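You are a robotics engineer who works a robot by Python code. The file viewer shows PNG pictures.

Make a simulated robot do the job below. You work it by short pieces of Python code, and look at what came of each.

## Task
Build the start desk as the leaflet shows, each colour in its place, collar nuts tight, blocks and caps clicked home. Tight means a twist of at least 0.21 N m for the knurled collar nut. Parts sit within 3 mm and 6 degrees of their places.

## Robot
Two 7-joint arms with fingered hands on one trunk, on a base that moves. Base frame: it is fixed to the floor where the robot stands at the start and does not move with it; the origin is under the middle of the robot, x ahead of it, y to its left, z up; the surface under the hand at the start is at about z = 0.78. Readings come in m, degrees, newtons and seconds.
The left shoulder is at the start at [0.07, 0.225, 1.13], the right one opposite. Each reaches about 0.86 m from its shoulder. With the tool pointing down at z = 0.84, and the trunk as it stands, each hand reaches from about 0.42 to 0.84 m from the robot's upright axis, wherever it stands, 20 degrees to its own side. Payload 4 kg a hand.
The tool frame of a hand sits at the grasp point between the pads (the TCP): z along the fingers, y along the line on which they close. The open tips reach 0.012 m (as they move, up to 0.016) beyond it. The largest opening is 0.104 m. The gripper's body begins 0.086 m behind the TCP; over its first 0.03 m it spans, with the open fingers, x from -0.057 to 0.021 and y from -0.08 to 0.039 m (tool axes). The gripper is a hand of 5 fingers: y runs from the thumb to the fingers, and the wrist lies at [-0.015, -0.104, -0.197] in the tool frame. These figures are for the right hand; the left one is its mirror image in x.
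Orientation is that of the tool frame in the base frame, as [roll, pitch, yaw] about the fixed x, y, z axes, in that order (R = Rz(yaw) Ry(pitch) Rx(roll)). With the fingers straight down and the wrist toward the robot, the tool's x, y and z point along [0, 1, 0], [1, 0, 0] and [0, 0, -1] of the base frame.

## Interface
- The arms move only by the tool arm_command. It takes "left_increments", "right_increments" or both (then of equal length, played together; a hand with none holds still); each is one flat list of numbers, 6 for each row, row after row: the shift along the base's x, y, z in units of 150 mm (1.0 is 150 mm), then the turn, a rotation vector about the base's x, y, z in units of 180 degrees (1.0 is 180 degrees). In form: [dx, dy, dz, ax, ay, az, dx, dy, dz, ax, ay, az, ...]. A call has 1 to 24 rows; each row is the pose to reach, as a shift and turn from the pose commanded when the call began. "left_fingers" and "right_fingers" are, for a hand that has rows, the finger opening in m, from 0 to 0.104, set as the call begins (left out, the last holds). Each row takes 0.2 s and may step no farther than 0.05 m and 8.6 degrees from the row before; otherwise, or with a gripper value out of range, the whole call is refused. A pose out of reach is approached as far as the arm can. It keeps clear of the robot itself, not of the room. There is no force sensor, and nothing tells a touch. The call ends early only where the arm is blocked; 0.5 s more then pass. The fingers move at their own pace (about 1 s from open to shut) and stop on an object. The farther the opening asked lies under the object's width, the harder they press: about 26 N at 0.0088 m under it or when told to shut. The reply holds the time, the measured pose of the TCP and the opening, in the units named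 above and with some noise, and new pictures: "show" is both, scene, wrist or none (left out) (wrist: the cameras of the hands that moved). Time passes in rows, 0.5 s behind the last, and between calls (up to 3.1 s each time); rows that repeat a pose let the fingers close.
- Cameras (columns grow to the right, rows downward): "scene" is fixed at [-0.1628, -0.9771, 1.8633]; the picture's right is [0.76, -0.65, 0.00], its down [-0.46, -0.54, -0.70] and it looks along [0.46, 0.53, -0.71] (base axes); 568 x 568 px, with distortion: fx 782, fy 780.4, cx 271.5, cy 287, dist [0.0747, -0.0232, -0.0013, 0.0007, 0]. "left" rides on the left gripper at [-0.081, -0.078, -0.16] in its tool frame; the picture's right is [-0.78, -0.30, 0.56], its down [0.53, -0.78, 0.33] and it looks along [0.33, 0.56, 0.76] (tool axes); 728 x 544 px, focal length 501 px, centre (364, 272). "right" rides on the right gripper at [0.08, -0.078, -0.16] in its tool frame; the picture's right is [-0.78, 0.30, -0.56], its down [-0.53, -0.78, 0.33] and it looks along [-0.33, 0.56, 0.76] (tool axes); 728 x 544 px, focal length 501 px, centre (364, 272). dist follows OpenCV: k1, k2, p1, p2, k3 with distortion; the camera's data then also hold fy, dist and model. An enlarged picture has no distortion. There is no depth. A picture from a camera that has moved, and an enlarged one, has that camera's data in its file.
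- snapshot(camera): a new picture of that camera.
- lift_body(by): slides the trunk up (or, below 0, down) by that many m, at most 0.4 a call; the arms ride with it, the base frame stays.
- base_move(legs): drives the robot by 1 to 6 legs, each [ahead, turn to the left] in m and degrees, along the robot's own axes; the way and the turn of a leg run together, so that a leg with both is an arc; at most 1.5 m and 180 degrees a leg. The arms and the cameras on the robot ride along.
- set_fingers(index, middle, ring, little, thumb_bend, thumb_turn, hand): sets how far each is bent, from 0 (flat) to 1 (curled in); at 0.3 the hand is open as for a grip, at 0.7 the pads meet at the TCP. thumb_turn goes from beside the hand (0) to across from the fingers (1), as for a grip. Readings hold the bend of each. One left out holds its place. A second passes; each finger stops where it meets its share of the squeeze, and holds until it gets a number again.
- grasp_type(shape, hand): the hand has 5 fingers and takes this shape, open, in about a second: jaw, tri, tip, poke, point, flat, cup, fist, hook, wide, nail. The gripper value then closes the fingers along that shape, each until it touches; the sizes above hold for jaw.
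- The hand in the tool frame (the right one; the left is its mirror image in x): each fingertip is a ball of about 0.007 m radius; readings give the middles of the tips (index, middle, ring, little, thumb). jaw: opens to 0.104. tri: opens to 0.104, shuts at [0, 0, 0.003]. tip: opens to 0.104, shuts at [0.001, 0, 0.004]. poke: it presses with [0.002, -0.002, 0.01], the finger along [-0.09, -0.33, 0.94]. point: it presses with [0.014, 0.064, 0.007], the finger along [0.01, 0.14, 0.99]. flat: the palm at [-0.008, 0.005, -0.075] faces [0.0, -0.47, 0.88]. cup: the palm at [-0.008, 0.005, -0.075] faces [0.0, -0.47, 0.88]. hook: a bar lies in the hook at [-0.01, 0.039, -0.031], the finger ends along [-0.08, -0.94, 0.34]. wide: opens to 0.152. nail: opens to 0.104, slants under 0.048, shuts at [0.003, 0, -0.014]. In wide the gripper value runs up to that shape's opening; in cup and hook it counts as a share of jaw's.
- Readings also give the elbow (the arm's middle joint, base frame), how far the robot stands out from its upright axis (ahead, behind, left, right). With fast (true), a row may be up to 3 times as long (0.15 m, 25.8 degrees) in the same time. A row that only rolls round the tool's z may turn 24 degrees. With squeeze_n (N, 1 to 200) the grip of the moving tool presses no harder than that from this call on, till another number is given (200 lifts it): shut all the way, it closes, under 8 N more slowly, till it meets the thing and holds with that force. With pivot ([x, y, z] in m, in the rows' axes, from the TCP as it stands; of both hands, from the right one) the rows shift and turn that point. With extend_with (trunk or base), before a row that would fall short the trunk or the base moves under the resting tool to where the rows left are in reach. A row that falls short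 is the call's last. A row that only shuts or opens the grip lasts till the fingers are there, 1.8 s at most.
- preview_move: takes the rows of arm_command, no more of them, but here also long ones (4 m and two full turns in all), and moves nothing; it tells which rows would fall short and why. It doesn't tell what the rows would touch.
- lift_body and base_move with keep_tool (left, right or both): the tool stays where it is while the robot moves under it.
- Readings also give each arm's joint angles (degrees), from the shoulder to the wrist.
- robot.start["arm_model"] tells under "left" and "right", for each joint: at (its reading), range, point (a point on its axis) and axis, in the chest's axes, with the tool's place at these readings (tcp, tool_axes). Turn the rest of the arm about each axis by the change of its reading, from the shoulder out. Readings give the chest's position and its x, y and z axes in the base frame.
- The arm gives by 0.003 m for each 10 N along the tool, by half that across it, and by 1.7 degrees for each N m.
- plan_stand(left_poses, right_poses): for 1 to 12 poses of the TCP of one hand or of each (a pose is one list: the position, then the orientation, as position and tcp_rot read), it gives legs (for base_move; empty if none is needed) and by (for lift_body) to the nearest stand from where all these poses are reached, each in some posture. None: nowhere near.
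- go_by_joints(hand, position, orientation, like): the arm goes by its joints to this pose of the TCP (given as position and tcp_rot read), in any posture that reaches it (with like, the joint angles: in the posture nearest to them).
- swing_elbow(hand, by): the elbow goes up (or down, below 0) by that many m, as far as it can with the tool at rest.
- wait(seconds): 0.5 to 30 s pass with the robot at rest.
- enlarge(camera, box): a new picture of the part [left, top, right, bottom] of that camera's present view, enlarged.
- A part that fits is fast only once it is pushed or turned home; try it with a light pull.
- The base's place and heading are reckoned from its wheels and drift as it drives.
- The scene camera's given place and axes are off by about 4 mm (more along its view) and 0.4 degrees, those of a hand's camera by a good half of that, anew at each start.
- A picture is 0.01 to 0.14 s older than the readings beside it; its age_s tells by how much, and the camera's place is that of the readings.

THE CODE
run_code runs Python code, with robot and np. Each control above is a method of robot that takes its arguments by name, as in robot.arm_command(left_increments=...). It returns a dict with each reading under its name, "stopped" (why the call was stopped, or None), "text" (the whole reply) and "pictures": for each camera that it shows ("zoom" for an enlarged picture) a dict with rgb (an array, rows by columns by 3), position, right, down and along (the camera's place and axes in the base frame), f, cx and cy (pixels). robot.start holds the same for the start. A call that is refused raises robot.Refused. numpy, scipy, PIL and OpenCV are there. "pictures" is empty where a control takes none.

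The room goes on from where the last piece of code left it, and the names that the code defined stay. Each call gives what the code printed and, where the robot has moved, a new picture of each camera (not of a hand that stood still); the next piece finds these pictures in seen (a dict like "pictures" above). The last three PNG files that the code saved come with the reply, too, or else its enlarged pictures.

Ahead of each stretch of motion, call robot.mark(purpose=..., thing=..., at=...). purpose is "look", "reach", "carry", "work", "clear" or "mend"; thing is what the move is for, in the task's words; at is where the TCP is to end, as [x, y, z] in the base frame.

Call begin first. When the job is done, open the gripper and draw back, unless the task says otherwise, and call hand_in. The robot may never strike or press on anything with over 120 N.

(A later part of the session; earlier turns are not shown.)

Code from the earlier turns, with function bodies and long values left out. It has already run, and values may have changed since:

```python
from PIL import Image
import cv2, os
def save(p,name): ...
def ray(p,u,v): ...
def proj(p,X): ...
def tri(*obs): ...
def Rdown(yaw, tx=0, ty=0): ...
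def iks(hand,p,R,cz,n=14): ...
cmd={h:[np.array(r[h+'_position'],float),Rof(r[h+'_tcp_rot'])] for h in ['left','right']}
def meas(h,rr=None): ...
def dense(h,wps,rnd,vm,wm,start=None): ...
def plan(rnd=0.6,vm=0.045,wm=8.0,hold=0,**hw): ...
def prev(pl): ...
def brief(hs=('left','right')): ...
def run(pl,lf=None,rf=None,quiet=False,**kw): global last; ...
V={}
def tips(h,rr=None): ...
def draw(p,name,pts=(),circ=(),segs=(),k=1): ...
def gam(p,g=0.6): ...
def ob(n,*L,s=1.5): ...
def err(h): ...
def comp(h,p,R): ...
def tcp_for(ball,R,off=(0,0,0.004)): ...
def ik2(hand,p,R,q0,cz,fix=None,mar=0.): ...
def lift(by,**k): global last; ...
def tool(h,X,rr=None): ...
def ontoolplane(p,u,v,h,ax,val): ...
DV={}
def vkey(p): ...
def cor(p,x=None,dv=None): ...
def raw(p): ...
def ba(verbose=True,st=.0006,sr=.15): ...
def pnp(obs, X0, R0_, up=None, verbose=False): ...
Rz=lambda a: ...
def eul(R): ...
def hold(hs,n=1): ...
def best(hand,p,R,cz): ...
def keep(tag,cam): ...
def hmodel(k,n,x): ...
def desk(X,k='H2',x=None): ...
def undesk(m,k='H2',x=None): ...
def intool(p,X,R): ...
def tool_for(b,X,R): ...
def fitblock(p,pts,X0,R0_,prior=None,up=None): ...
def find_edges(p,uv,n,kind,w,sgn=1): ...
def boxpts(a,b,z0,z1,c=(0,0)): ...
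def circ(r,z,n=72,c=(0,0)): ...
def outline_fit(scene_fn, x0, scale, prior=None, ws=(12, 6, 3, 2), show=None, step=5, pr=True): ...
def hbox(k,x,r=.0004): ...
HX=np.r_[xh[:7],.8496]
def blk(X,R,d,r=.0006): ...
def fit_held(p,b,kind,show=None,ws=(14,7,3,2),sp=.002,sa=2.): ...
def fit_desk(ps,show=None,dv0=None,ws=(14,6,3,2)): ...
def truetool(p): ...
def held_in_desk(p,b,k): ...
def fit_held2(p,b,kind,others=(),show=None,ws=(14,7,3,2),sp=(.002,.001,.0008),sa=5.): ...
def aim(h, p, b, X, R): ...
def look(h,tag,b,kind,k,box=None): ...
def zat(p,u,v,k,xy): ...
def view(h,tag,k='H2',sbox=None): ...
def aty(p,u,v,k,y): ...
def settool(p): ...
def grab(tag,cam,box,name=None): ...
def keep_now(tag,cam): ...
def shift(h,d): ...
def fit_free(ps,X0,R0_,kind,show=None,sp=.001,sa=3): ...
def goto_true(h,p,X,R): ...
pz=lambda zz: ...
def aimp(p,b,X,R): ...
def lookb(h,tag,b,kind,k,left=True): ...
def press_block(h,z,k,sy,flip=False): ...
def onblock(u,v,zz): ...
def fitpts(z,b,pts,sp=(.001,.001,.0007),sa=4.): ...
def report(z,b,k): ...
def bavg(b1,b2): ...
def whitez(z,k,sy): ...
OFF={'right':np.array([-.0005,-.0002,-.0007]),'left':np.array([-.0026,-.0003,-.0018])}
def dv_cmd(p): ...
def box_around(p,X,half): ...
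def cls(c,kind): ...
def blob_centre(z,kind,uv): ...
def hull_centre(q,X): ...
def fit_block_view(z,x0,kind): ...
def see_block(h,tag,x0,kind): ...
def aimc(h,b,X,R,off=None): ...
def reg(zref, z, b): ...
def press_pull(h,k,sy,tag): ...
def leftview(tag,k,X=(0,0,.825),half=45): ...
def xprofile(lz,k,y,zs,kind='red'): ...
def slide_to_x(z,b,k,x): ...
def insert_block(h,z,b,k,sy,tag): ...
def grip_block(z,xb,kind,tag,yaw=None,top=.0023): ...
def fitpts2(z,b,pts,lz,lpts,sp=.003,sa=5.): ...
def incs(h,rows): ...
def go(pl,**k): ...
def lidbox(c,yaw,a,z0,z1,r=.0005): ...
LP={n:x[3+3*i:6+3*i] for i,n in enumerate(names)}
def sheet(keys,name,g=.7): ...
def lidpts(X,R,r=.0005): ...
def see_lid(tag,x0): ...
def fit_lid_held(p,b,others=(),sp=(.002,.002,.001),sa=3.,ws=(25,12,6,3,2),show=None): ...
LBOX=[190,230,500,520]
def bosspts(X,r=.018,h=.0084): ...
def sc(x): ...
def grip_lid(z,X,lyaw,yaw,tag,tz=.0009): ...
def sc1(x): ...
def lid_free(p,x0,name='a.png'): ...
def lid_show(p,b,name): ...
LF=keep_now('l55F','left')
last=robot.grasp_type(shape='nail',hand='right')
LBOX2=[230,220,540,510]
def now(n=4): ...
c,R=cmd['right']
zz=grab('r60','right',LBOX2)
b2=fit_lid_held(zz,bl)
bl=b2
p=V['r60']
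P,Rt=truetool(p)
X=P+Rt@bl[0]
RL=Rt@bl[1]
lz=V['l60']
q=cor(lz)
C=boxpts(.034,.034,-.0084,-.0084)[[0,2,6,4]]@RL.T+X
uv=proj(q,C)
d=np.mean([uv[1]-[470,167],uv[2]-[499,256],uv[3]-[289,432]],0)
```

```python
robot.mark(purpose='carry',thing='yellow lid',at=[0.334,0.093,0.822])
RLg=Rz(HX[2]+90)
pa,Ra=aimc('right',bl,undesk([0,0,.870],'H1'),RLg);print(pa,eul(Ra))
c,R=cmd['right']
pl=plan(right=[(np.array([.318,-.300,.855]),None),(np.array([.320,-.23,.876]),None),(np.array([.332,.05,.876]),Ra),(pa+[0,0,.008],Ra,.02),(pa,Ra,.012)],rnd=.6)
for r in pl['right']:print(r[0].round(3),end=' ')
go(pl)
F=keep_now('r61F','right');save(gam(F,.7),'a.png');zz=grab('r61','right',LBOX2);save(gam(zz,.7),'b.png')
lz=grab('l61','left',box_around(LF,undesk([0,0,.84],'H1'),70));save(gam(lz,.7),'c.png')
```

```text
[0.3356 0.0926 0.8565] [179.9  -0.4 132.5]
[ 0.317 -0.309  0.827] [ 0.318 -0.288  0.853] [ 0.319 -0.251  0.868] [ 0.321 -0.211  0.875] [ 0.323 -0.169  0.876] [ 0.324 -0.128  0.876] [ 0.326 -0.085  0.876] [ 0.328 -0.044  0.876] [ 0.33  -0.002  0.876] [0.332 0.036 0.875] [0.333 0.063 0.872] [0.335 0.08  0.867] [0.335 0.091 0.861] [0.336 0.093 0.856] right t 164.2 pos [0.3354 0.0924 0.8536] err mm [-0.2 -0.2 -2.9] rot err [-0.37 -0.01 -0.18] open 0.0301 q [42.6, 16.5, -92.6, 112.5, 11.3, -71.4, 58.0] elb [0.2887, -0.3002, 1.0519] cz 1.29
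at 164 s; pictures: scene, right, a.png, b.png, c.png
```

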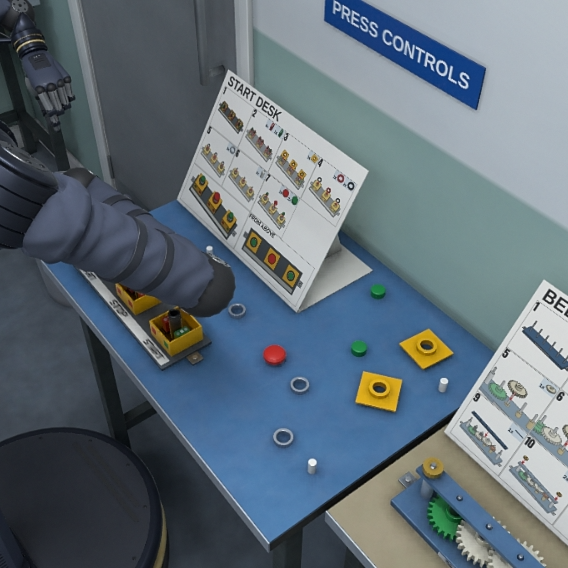

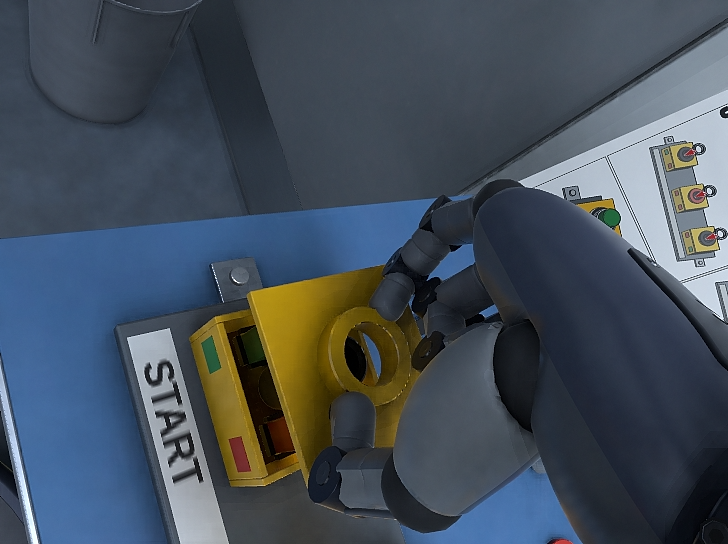

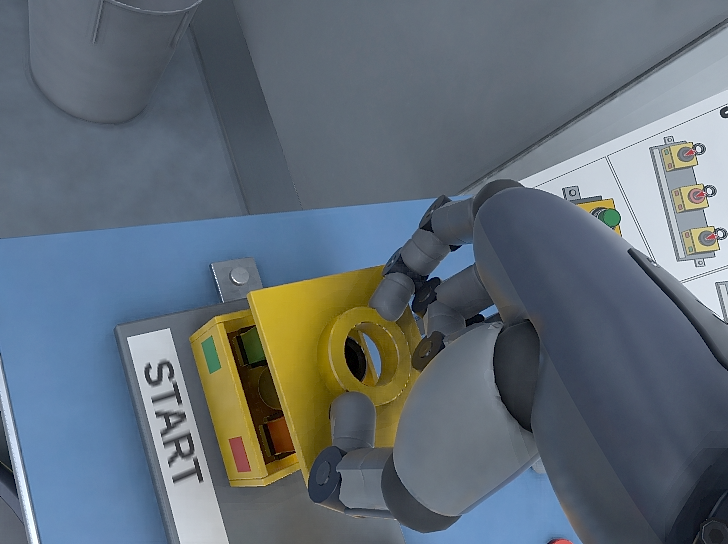

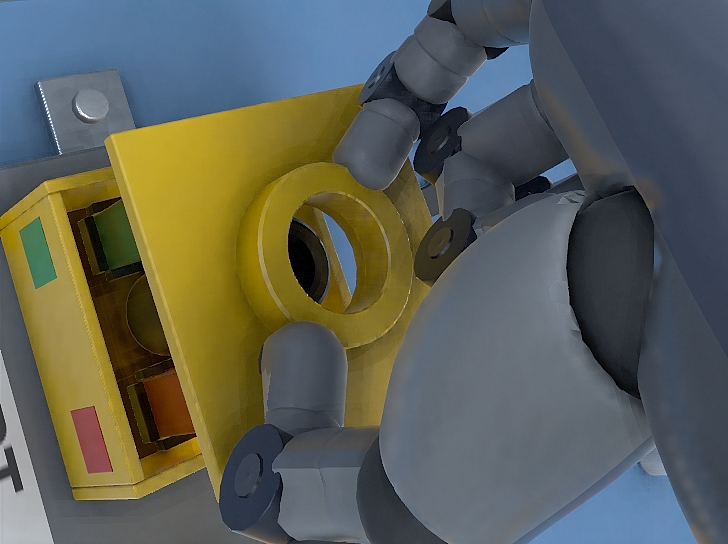

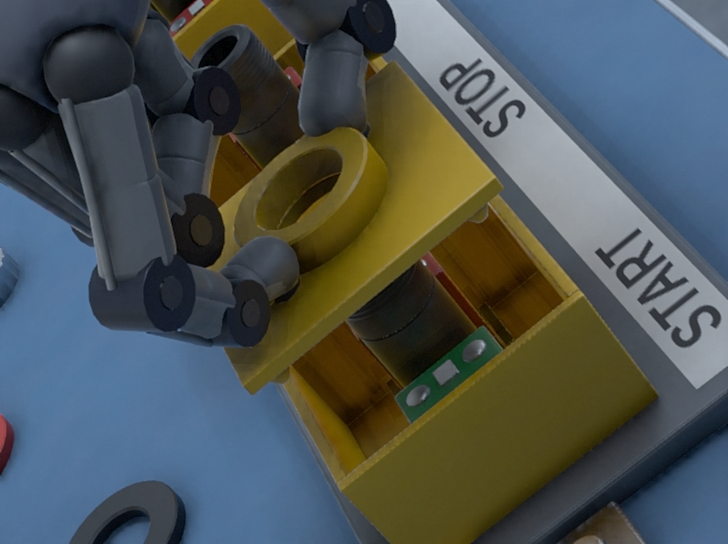

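```python
def lid_over(k,tag,b,left=True):
    F=keep_now(tag+'F','right');d0=dv_cmd(F);DV[vkey(F)]=d0
    z=grab(tag,'right',[170,230,560,520]);DV[vkey(z)]=dv_cmd(z)
    b=fit_lid_held(z,b,ws=(8,4,2),sp=(.001,.001,.001),sa=1.5)
    d0=dv_cmd(z);sg=np.array([.002]*3+[.004]*3);B={j:hbox(j,HX) for j in ['H1','H2','H3']}
    def sc(x):return [(z,cor(z,None,d0+x),B[j],.0004,'yellow',1) for j in B]
    x,sd=outline_fit(sc,np.zeros(6),sg,prior=lambda x:x/sg*.6,ws=(10,5,3,2),show={'a.png':z});DV[vkey(z)]=d0+x
    print('view mm',(x[:3]*1000).round(2),np.degrees(x[3:]).round(2),'+-',(sd[:3]*1000).round(2))
    X,e=held_in_desk(z,b,k);print('right cam: lid in desk',(X*1000).round(2),e)
    if left:
        lz=leftview('l'+tag,k,(0,0,.835),70 if k=='H1' else 55);P,Rt=truetool(z);XL=P+Rt@b[0];RL=Rt@b[1];q=cor(lz)
        im=np.ascontiguousarray(gam(lz,.7)['rgb']).copy()
        for Bp in (circ(.018,0)@RL.T+XL,circ(.0118,0)@RL.T+XL,boxpts(.034,.034,-.0084,-.0084)[[0,2,6,4]]@RL.T+XL,boxpts(.034,.034,-.0124,-.0124)[[2,6]]@RL.T+XL):
            cv2.polylines(im,[(proj(q,Bp)*16).astype(np.int32)],True,(0,255,255),1,cv2.LINE_AA,4)
        cv2.polylines(im,[(proj(q,np.array([undesk(m,k) for m in boxpts(.034,.034,HX[5],HX[5])[[0,2,6,4]]]))*16).astype(np.int32)],True,(255,0,255),1,cv2.LINE_AA,4)
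        Image.fromarray(im).save('b.png')
    return z,b
zz,bl=lid_over('H1','r62',bl)
```

```text
edges 112 median |res| px 0.05
lid shift mm [-0.07  0.43 -0.03] [-0.08  0.25  0.44] +- [0.17 0.47 0.78] [0.5  0.45 0.18] at [  1.18   0.24 -14.24]
edges 124 median |res| px 0.18
view mm [-0.89 -1.48 -1.33] [-0.07 -0.03 -0.08] +- [0.24 0.16 0.24]
right cam: lid in desk [ -0.44  -1.21 868.69] [-0.1  0.5 90.2]
edges 255 median |res| px 0.27
view error mm [-1.36 -1.03 -1.08] [-0.16  0.13 -0.05] +- [0.51 0.55 0.84]
at 164 s; pictures: a.png, b.png
```

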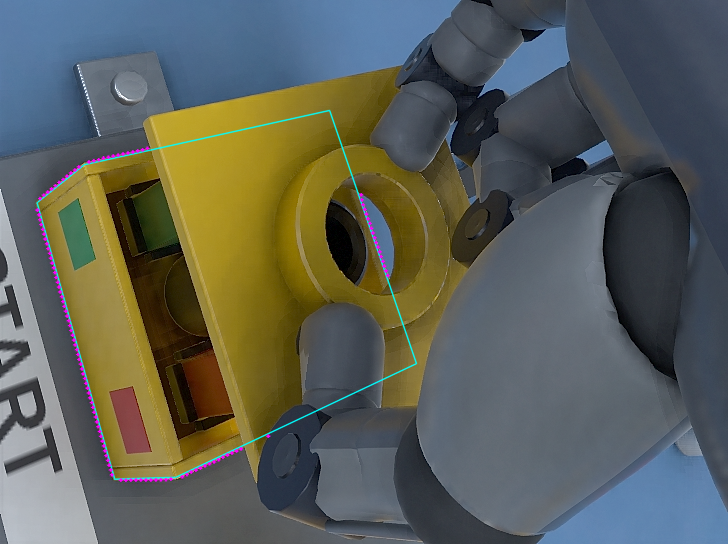

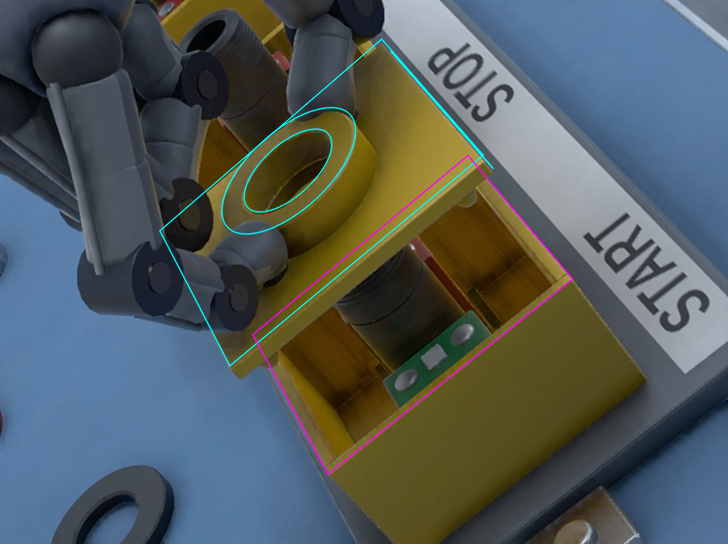

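```python
pa,Ra=aimp(zz,bl,undesk([0,0,.8347],'H1'),RLg)
go(plan(right=[(pa+[0,0,.031],Ra,.004),(pa+[0,0,.02],Ra,.005),(pa,Ra,.007)],rnd=.3))
zz,bl=lid_over('H1','r63',bl)
```

```text
right t 166.0 pos [0.3363 0.0932 0.8231] err mm [ 0.2 -0.7  0.6] rot err [-0.05 -0.04  0.13] open 0.0288 q [39.8, 16.7, -93.5, 107.9, 8.1, -66.0, 58.3] elb [0.2762, -0.3007, 1.0436] cz 1.29
edges 65 median |res| px 0.1
lid shift mm [ 0.07 -0.39  0.22] [0.06 0.66 0.41] +- [0.52 0.65 0.83] [1.05 1.1  0.28] at [  1.25  -0.15 -14.02]
edges 135 median |res| px 0.25
view mm [-0.2  -2.15 -0.47] [-0.11  0.11 -0.14] +- [0.14 0.07 0.27]
right cam: lid in desk [  0.43  -0.85 835.35] [ 0.2  0.6 90.4]
edges 254 median |res| px 0.25
view error mm [-1.19 -2.42 -1.14] [ 0.01  0.16 -0.11] +- [0.6  0.62 0.91]
at 166 s; pictures: scene, right, a.png, b.png
```

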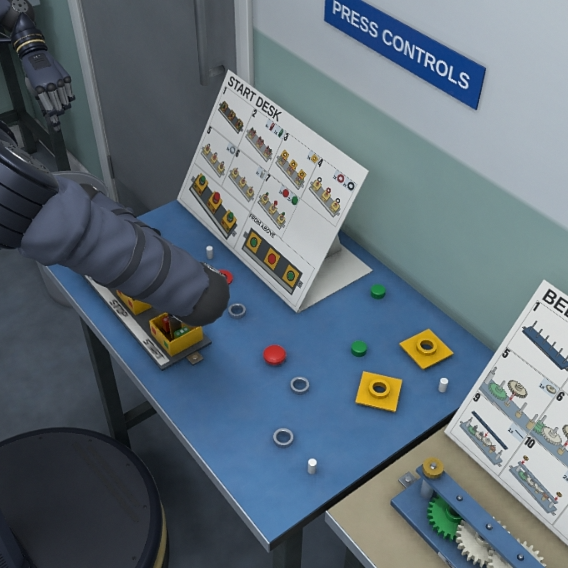

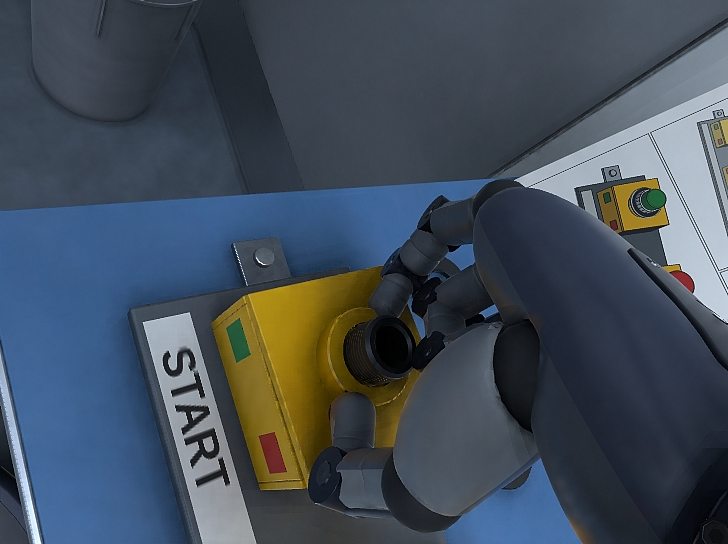

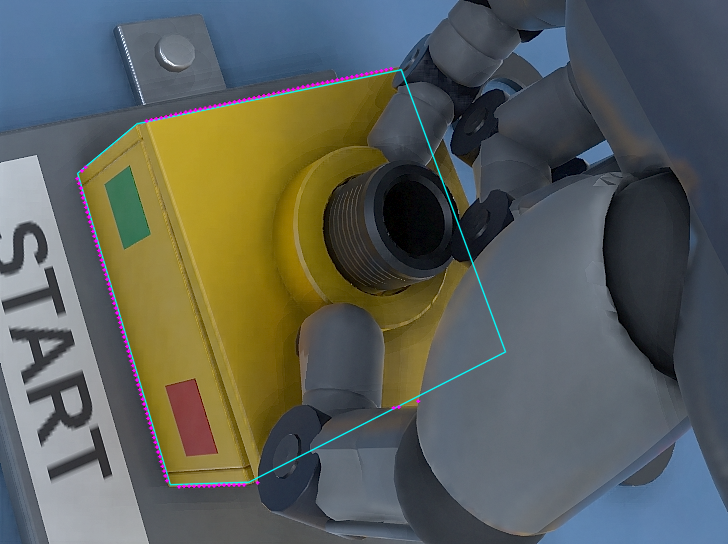

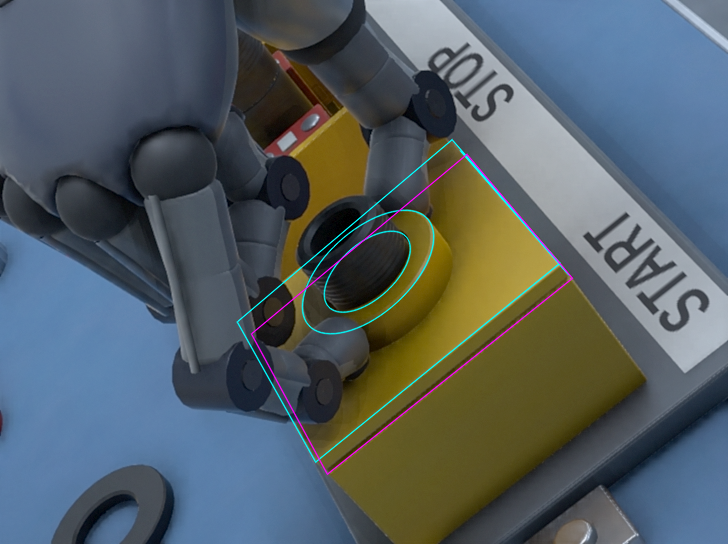

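```python
save(gam(grab('l64','left',box_around(LF,undesk([0,.034,.825],'H1'),45)),.6),'a.png');save(gam(grab('r64','right',[190,280,350,500]),.6),'b.png')
for k in ('lidA','lidB'):print(k,LP[k])
```

```text
lidA [ 0.6362 -0.4717 -9.5609]
lidB [  0.5043  -0.4819 -57.0496]
at 166 s; pictures: a.png, b.png
```

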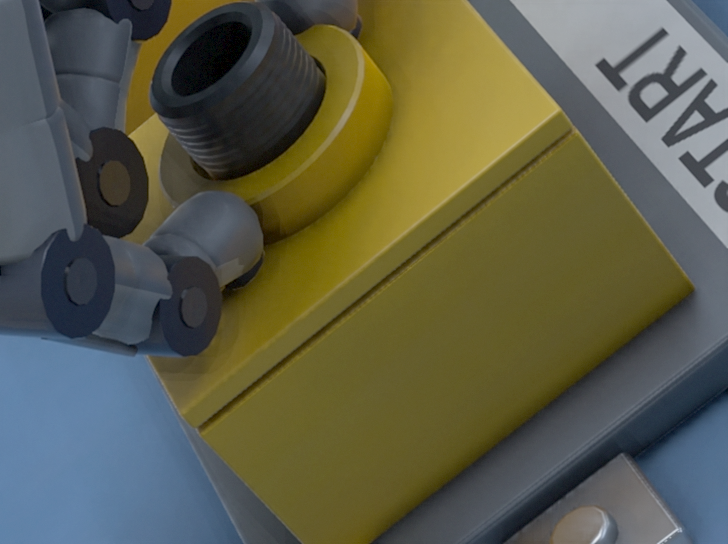

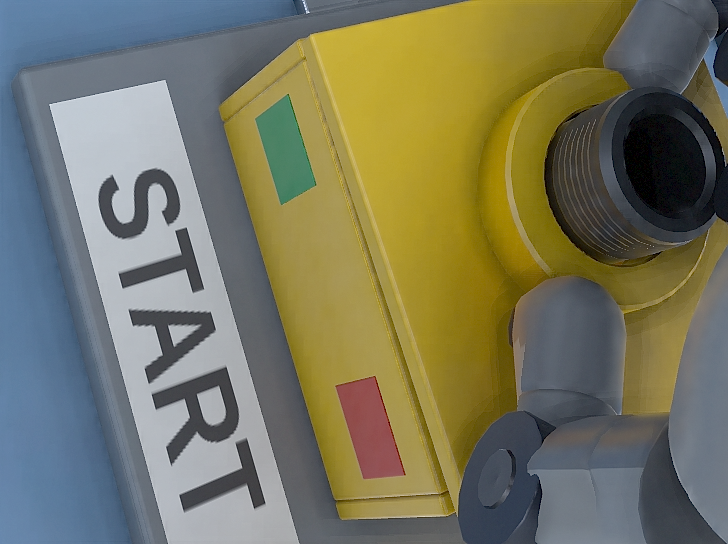

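```python
robot.mark(purpose='clear',thing='yellow lid',at=[0.336,0.093,0.865])
c,R=cmd['right']
XB=np.array([.5043,-.4819,.7973]);Rt=Rdown(-5);ph=XB+[0,0,.018]-OFF['right']
pl=plan(right=[(c+[0,0,.012],R,.012),(c+[0,0,.040],R,.03),(np.array([.335,.03,.878]),None),(np.array([.36,-.20,.878]),None),(np.array([.45,-.41,.86]),None),(ph+[0,0,.02],Rt),(ph,Rt,.02)],rnd=.5)
prev(pl)
first={'right':pl['right'][:4]};rest={'right':pl['right'][4:]}
for r in pl['right']:print(r[0].round(3),end=' ')
```

```text
22 rows: every row is in reach
right fingertips at the last pose, as now bent (base frame): [[0.527, -0.482, 0.829], [0.502, -0.49, 0.875], [0.498, -0.506, 0.881], [0.497, -0.518, 0.886], [0.482, -0.478, 0.831]]
[0.336 0.094 0.829] [0.336 0.092 0.848] [0.336 0.07  0.867] [0.336 0.029 0.876] [ 0.34  -0.015  0.878] [ 0.345 -0.059  0.878] [ 0.349 -0.103  0.878] [ 0.354 -0.147  0.878] [ 0.36  -0.19   0.878] [ 0.374 -0.231  0.875] [ 0.391 -0.272  0.872] [ 0.408 -0.312  0.868] [ 0.425 -0.353  0.865] [ 0.442 -0.391  0.861] [ 0.455 -0.416  0.858] [ 0.464 -0.429  0.854] [ 0.473 -0.441  0.85 ] [ 0.483 -0.453  0.846] [ 0.492 -0.464  0.842] [ 0.5   -0.476  0.837] [ 0.504 -0.481  0.826] [ 0.505 -0.482  0.816]
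at 166 s; pictures: scene
```

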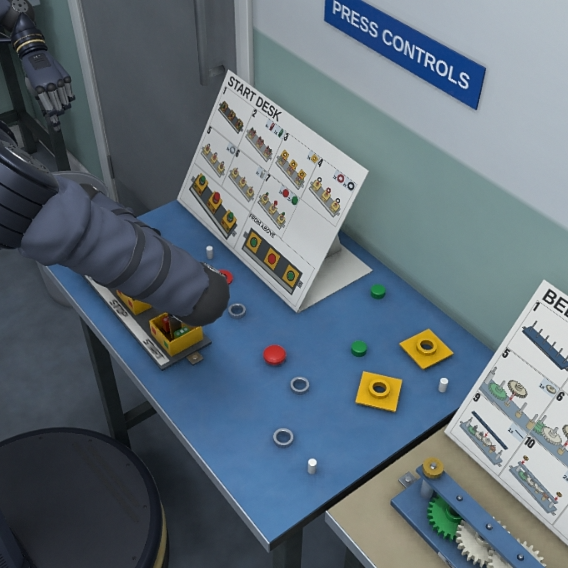

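```python
pl=plan(right=[(c+[0,0,.012],R,.012),(c+[0,0,.040],R,.03),(np.array([.335,.03,.878]),Rdown(40)),(np.array([.36,-.20,.878]),Rdown(22)),(np.array([.45,-.41,.86]),Rdown(2)),(ph+[0,0,.02],Rt),(ph,Rt,.02)],rnd=.5)
pl['right']=[(c+[0,0,.0015],R)]+pl['right']
robot.mark(purpose='reach',thing='yellow lid',at=[0.504,-0.482,0.783])
go(pl,rf=.046);print(np.array(last['right_fingertips'])[[0,4]])
zz=grab('r65','right',LBOX);DV[vkey(zz)]=dv_cmd(zz);bl=lid_free(zz,np.r_[XB,32.95])
save(gam(grab('l65','left',box_around(LF,undesk([0,0,.825],'H1'),55)),.6),'b.png')
```

```text
right t 170.2 pos [ 0.5063 -0.4823  0.8151] err mm [ 1.5 -0.6 -0.9] rot err [0.32 0.17 0.  ] open 0.047 q [46.5, 71.3, -85.1, 83.2, 44.3, -20.7, 49.3] elb [0.165, -0.5288, 1.2055] cz 1.2894
[[ 0.0008  0.0295 -0.0134]
 [ 0.0013 -0.032  -0.0149]]
edges 185 median |res| px 0.13
lid [ 0.5018 -0.4827  0.7965 33.0097] in tool [-1.08 -2.4  18.75]
at 170 s; pictures: scene, right, a.png, b.png
```

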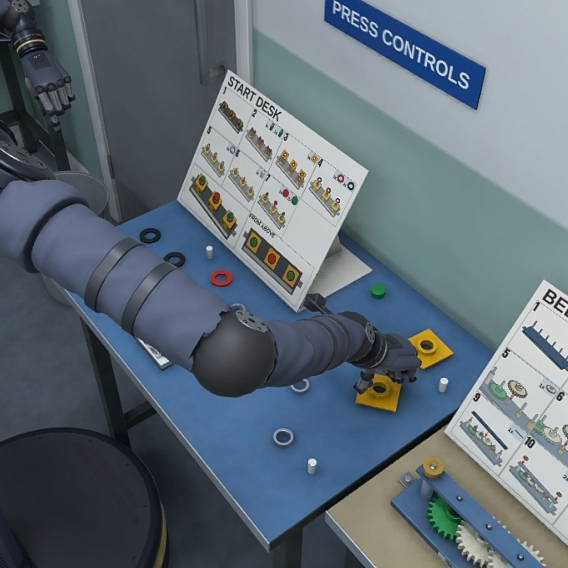

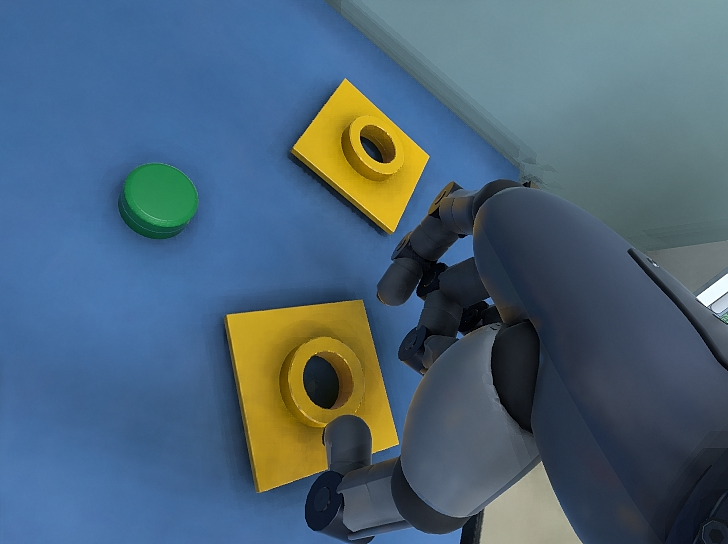

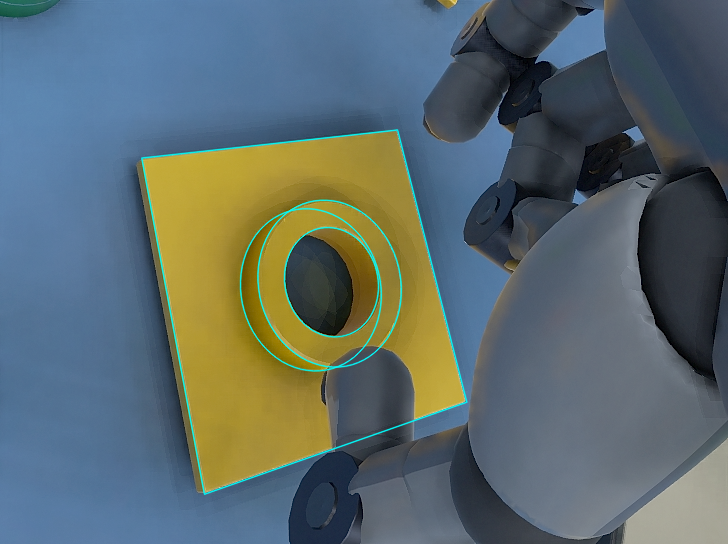

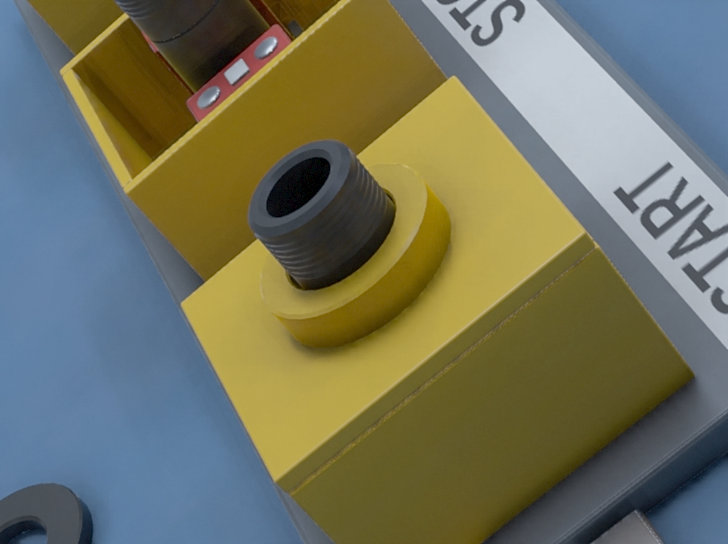

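```python
F=keep_now('r65F','right');DV[vkey(F)]=dv_cmd(F)
for t_,bx in (('r65lidA',[250,60,470,240]),('r65gcap2',[100,150,220,250])):
    p=grab(t_,'right',bx);DV[vkey(p)]=dv_cmd(p)
def grip_lid(z,b,yaw,tag):
    P,Rt0=truetool(z);X=P+Rt0@b[0];RL=Rt0@b[1];Rt=Rdown(yaw);t=np.array([.0012,-.0002,-.0143])
    pa,Ra_=goto_true('right',z,X-Rt@t,Rt)
    go(plan(right=[(pa+[0,0,.012],Ra_,.014),(pa,Ra_,.008)],rnd=.4),quiet=True);print(np.array(last['right_fingertips'])[[0,4]])
    run(hold(['right'],2),rf=0.,squeeze_n=14);print(np.array(last['right_fingertips'])[[0,4]])
    zz=grab(tag,'right',LBOX2);DV[vkey(zz)]=dv_cmd(zz)
    return zz,lid_free(zz,np.r_[X,np.degrees(np.arctan2(RL[1,0],RL[0,0]))])
zz,bl=grip_lid(zz,bl,-5,'r66')
```

```text
[[ 0.0008  0.0295 -0.0134]
 [-0.0005 -0.0309 -0.0152]]
right t 172.3 pos [ 0.5043 -0.4826  0.783 ] err mm [1.9 1.2 0. ] rot err [0.29 0.15 0.07] open 0.0383 q [42.3, 67.9, -83.8, 78.1, 40.0, -17.3, 52.3] elb [0.1683, -0.5213, 1.1852] cz 1.2894
[[ 0.0019  0.0269 -0.015 ]
 [ 0.002  -0.0242 -0.0153]]
edges 136 median |res| px 0.07
lid [ 0.5033 -0.4824  0.796  33.0394] in tool [  1.67   1.28 -13.75]
at 172 s; pictures: scene, right, a.png
```

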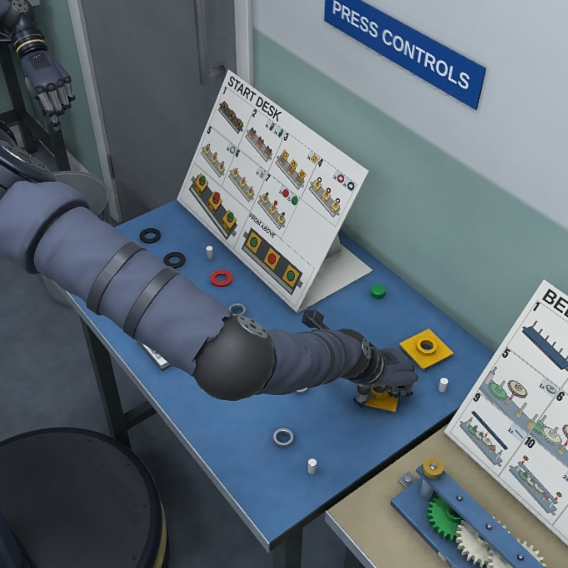

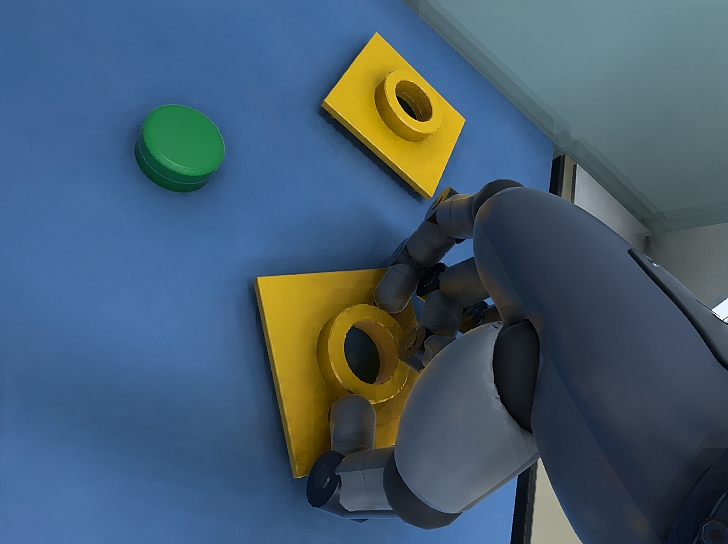

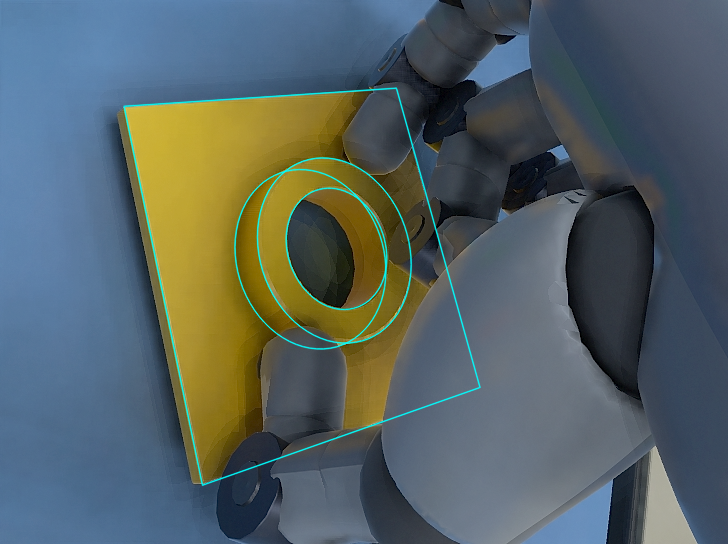

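```python
c,R=cmd['right']
run({'right':[(c+[0,0,.0006],R)]*2},rf=0.,squeeze_n=16);print(np.array(last['right_fingertips'])[[0,4]])
zz=grab('r67','right',LBOX2);DV[vkey(zz)]=dv_cmd(zz);bl=lid_free(zz,np.r_[.5033,-.4824,.796,33.04])
```

```text
right t 173.2 pos [ 0.5042 -0.4826  0.7839] err mm [1.8 1.2 0.3] rot err [0.29 0.15 0.07] open 0.032 q [42.4, 68.1, -83.9, 78.3, 40.2, -17.4, 52.2] elb [0.167, -0.5234, 1.1866] cz 1.2894
[[ 0.0034  0.0241 -0.0138]
 [ 0.002  -0.0213 -0.0151]]
edges 126 median |res| px 0.29
lid [ 0.5044 -0.4812  0.7972 34.8032] in tool [  2.98   2.25 -14.34]
at 173 s; pictures: scene, right, a.png
```

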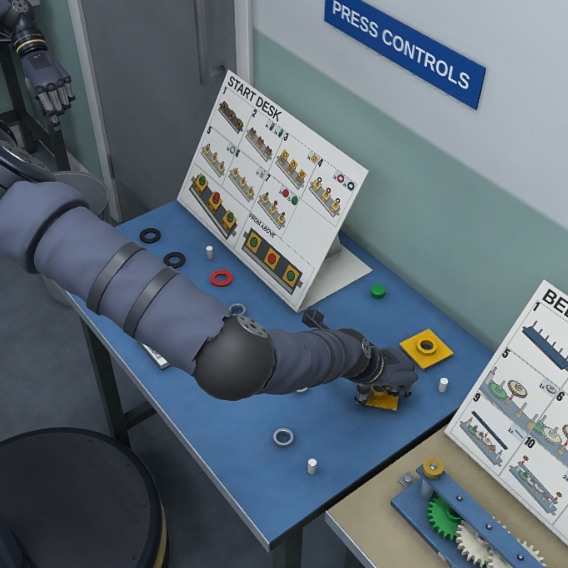

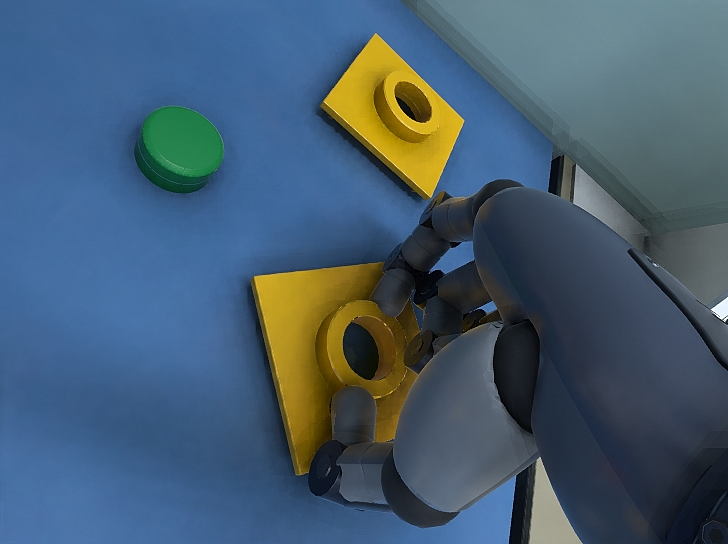

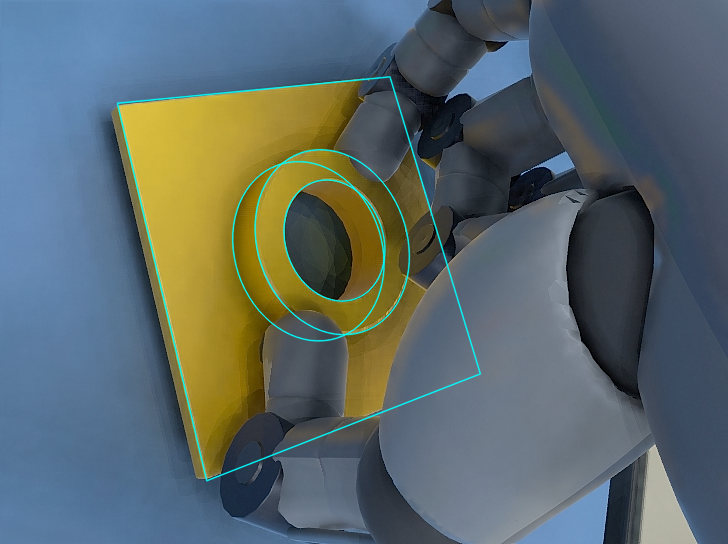

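```python
robot.mark(purpose='carry',thing='yellow lid',at=[0.326,-0.032,0.822])
c,R=cmd['right']
run({'right':[(c+[0,0,d],R) for d in (.004,.012,.022,.032)]});print(np.array(last['right_fingertips'])[[0,4]])
zz=grab('r68','right',LBOX2);DV[vkey(zz)]=dv_cmd(zz);b2=fit_lid_held(zz,bl);lid_show(zz,b2,'a.png');print(eul(R@b2[1]))
```

```text
right t 174.5 pos [ 0.5026 -0.4841  0.8158] err mm [ 0.2 -0.3  0.2] rot err [0.29 0.15 0.07] open 0.0311 q [45.6, 71.9, -84.2, 83.5, 44.2, -20.5, 49.1] elb [0.1588, -0.5317, 1.2054] cz 1.2894
[[ 0.0024  0.0232 -0.0137]
 [ 0.0013 -0.0222 -0.0152]]
edges 140 median |res| px 0.09
lid shift mm [-0.57  0.13  0.99] [-1.06 -0.5  -0.93] +- [0.11 0.17 0.29] [0.24 0.4  0.16] at [  2.4    2.38 -13.36]
[-1.2 -0.5 33.9]
at 174 s; pictures: scene, right, a.png
```

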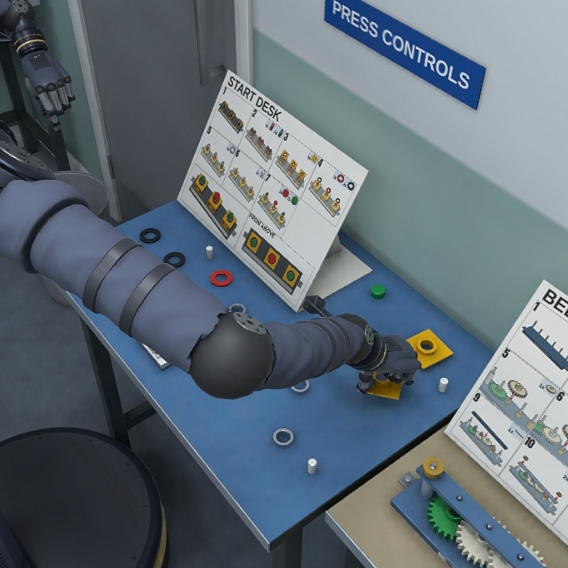

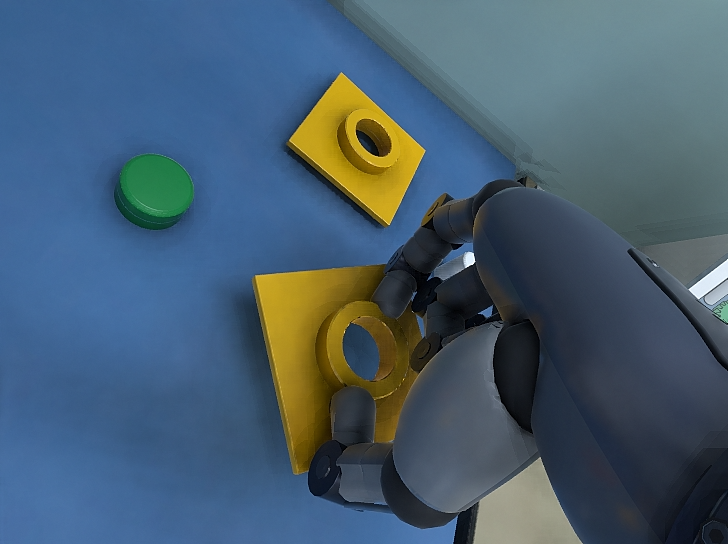

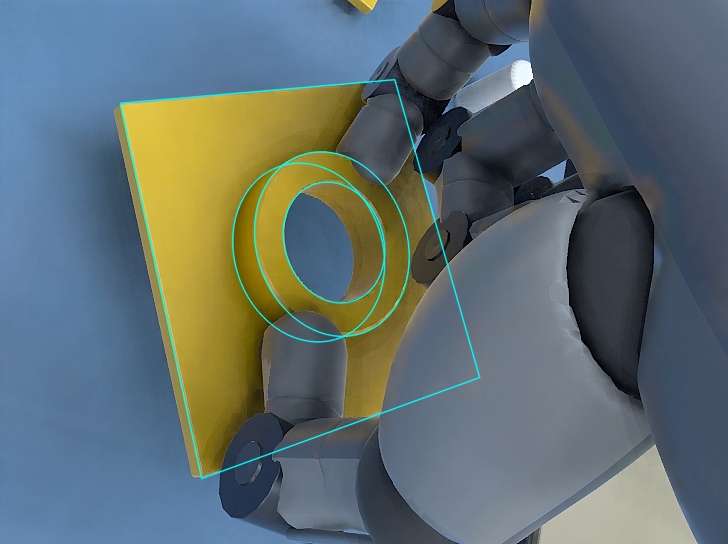

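```python
bl=b2
pa,Ra=aimc('right',bl,undesk([0,0,.870],'H2'),RLg,off=np.array([-.0008,-.0016,-.0012]));print(pa,eul(Ra))
pl=plan(right=[(np.array([.47,-.44,.86]),Rdown(3)),(np.array([.37,-.25,.878]),Rdown(28)),(np.array([.333,-.08,.878]),Ra),(pa+[0,0,.008],Ra,.02),(pa,Ra,.012)],rnd=.6)
go(pl)
zz,bl=lid_over('H2','r69',bl)
```

```text
[ 0.3267 -0.0335  0.8579] [-178.9   -0.5  137.3]
right t 177.7 pos [ 0.3279 -0.0327  0.8567] err mm [ 1.2  0.8 -1.2] rot err [-0.01 -0.26  0.1 ] open 0.031 q [43.2, 40.6, -92.6, 126.1, 15.2, -59.3, 49.6] elb [0.2495, -0.427, 1.0926] cz 1.2897
edges 111 median |res| px 0.13
lid shift mm [ 0.06 -0.06  0.24] [-0.07 -0.35  0.03] +- [0.12 0.16 0.29] [0.24 0.42 0.15] at [  2.46   2.32 -13.12]
edges 123 median |res| px 0.16
view mm [ 0.46  0.32 -0.56] [-0.06 -0.02 -0.04] +- [0.25 0.16 0.25]
right cam: lid in desk [  0.53   1.77 869.71] [-0.2 -0.3 90. ]
edges 307 median |res| px 0.21
view error mm [-1.26 -1.32 -1.46] [-0.18  0.11 -0.09] +- [0.37 0.34 0.52]
at 178 s; pictures: scene, right, a.png, b.png
```

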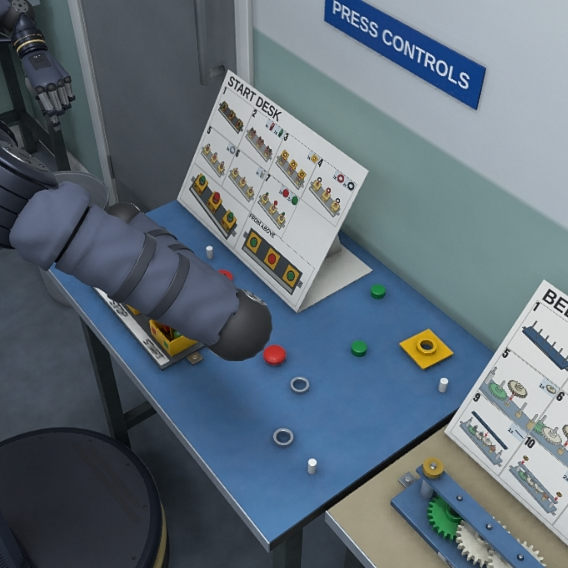

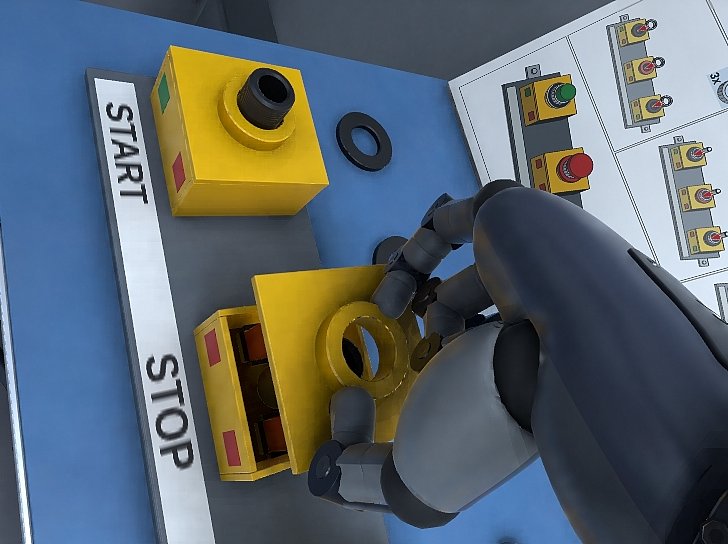

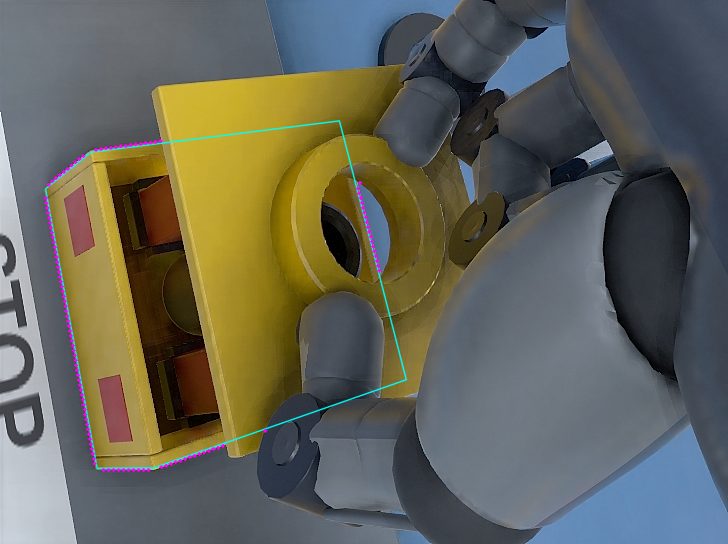

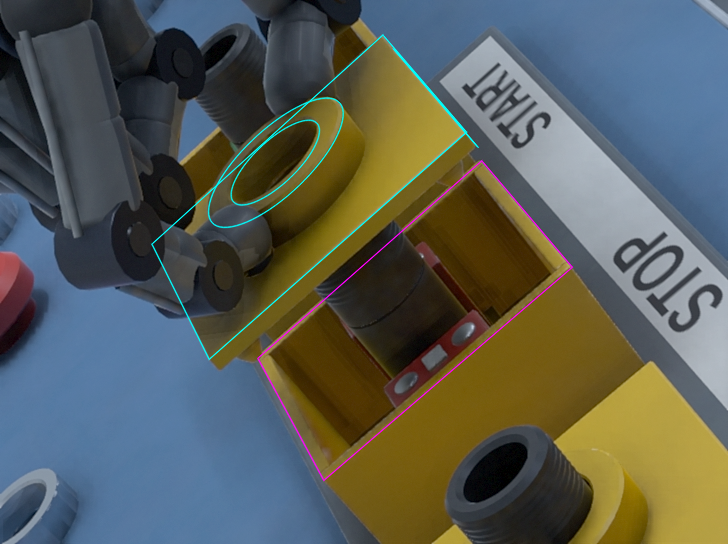

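```python
F=V['r69F'];DV[vkey(F)]=DV[vkey(zz)] if vkey(F)==vkey(zz) else dv_cmd(F)+DV[vkey(zz)]-dv_cmd(zz)
p=grab('r69ring1','right',[310,95,430,185]);DV[vkey(p)]=dv_cmd(p)+DV[vkey(zz)]-dv_cmd(zz)
pa,Ra=aimp(zz,bl,undesk([0,0,.8345],'H2'),RLg)
go(plan(right=[(pa+[0,0,.032],Ra,.004),(pa+[0,0,.02],Ra,.005),(pa,Ra,.007)],rnd=.3))
save(gam(grab('l70','left',box_around(LF,undesk([0,.02,.825],'H2'),45)),.6),'a.png');save(gam(grab('r70','right',[190,260,450,500]),.6),'b.png')
```

```text
right t 179.6 pos [ 0.3252 -0.0348  0.8225] err mm [-0.8  0.5 -0.2] rot err [-0.18 -0.18  0.11] open 0.031 q [40.0, 40.1, -93.4, 121.1, 12.0, -55.1, 49.4] elb [0.2397, -0.4222, 1.0866] cz 1.2897
at 180 s; pictures: scene, right, a.png, b.png
```

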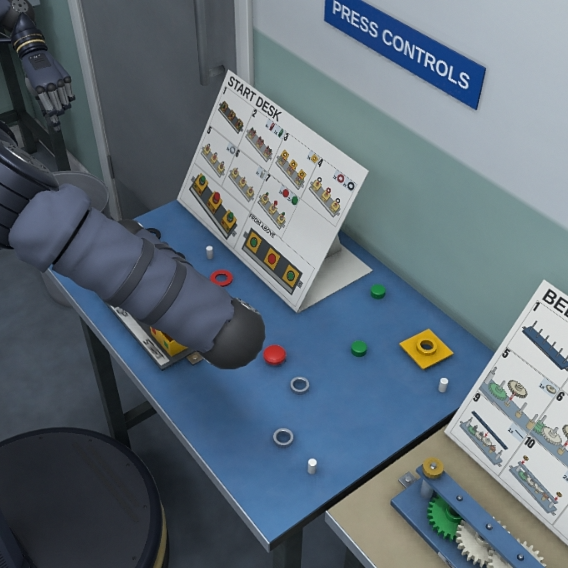

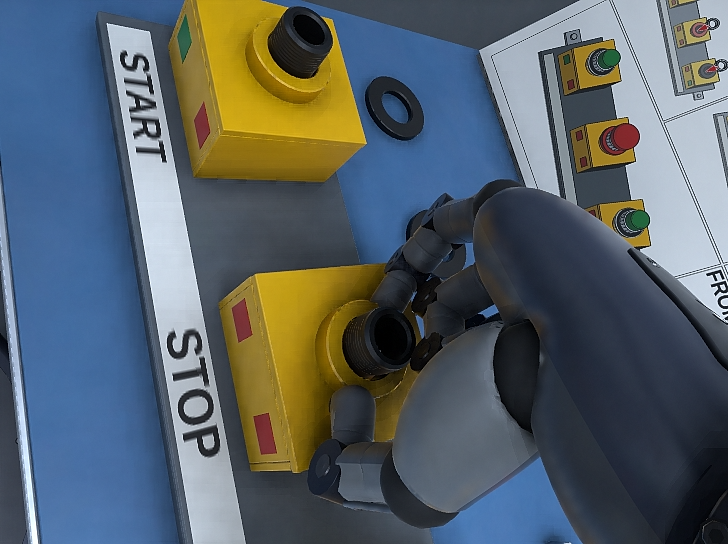

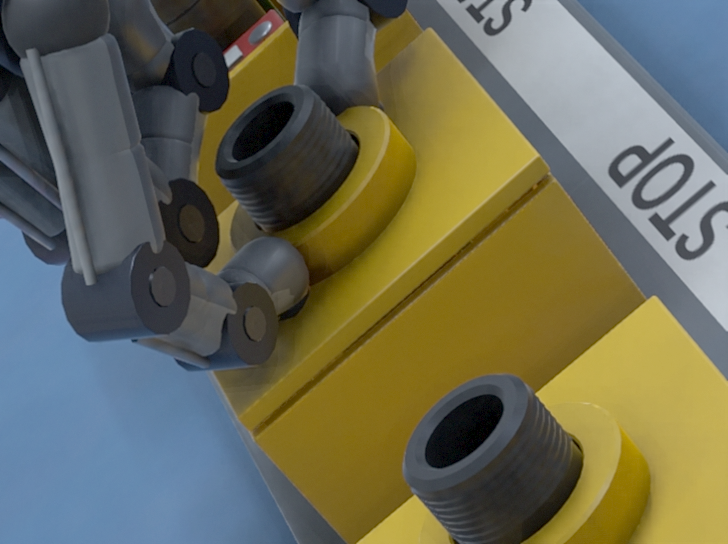

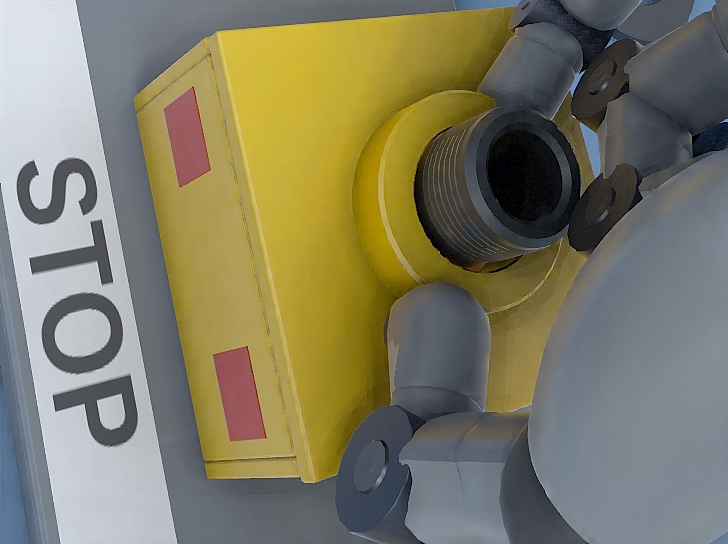

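```python
p=V['r65lidA']
def sc1(x):return [(p,cor(p),lidpts(np.r_[x[:2],.7968],Rz(x[2])),.0005,'yellow',1)]
x1,sd=outline_fit(sc1,LP['lidA'],[1e-3,1e-3,1],ws=(25,10,6,3,2));print(x1)
robot.mark(purpose='clear',thing='yellow lid',at=[0.326,-0.035,0.865])
c,R=cmd['right']
XA=np.array([x1[0],x1[1],.7968]);Rt=Rdown(15);ph=XA+[0,0,.018]-OFF['right']
pl=plan(right=[(c+[0,0,.012],R,.012),(c+[0,0,.040],R,.03),(np.array([.335,-.09,.878]),Rdown(44)),(np.array([.38,-.25,.878]),Rdown(35)),(np.array([.55,-.43,.86]),Rdown(20)),(ph+[0,0,.02],Rt),(ph,Rt,.02)],rnd=.5)
pl['right']=[(c+[0,0,.001],R)]+pl['right']
prev(pl)
for r in pl['right']:print(r[0].round(3),end=' ')
```

```text
edges 244 median |res| px 0.17
[ 0.6336 -0.4724 -9.4376]
18 rows: every row is in reach
right fingertips at the last pose, as now bent (base frame): [[0.657, -0.464, 0.83], [0.634, -0.482, 0.874], [0.636, -0.498, 0.881], [0.638, -0.51, 0.886], [0.613, -0.475, 0.831]]
[ 0.326 -0.035  0.824] [ 0.326 -0.035  0.83 ] [ 0.326 -0.037  0.849] [ 0.33  -0.059  0.868] [ 0.338 -0.099  0.877] [ 0.349 -0.141  0.878] [ 0.361 -0.183  0.878] [ 0.374 -0.225  0.878] [ 0.394 -0.263  0.876] [ 0.422 -0.295  0.874] [ 0.453 -0.327  0.87 ] [ 0.483 -0.359  0.867] [ 0.513 -0.391  0.864] [ 0.544 -0.421  0.86 ] [ 0.579 -0.444  0.851] [ 0.615 -0.463  0.84 ] [ 0.633 -0.471  0.825] [ 0.634 -0.472  0.816]
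at 180 s; pictures: scene
```

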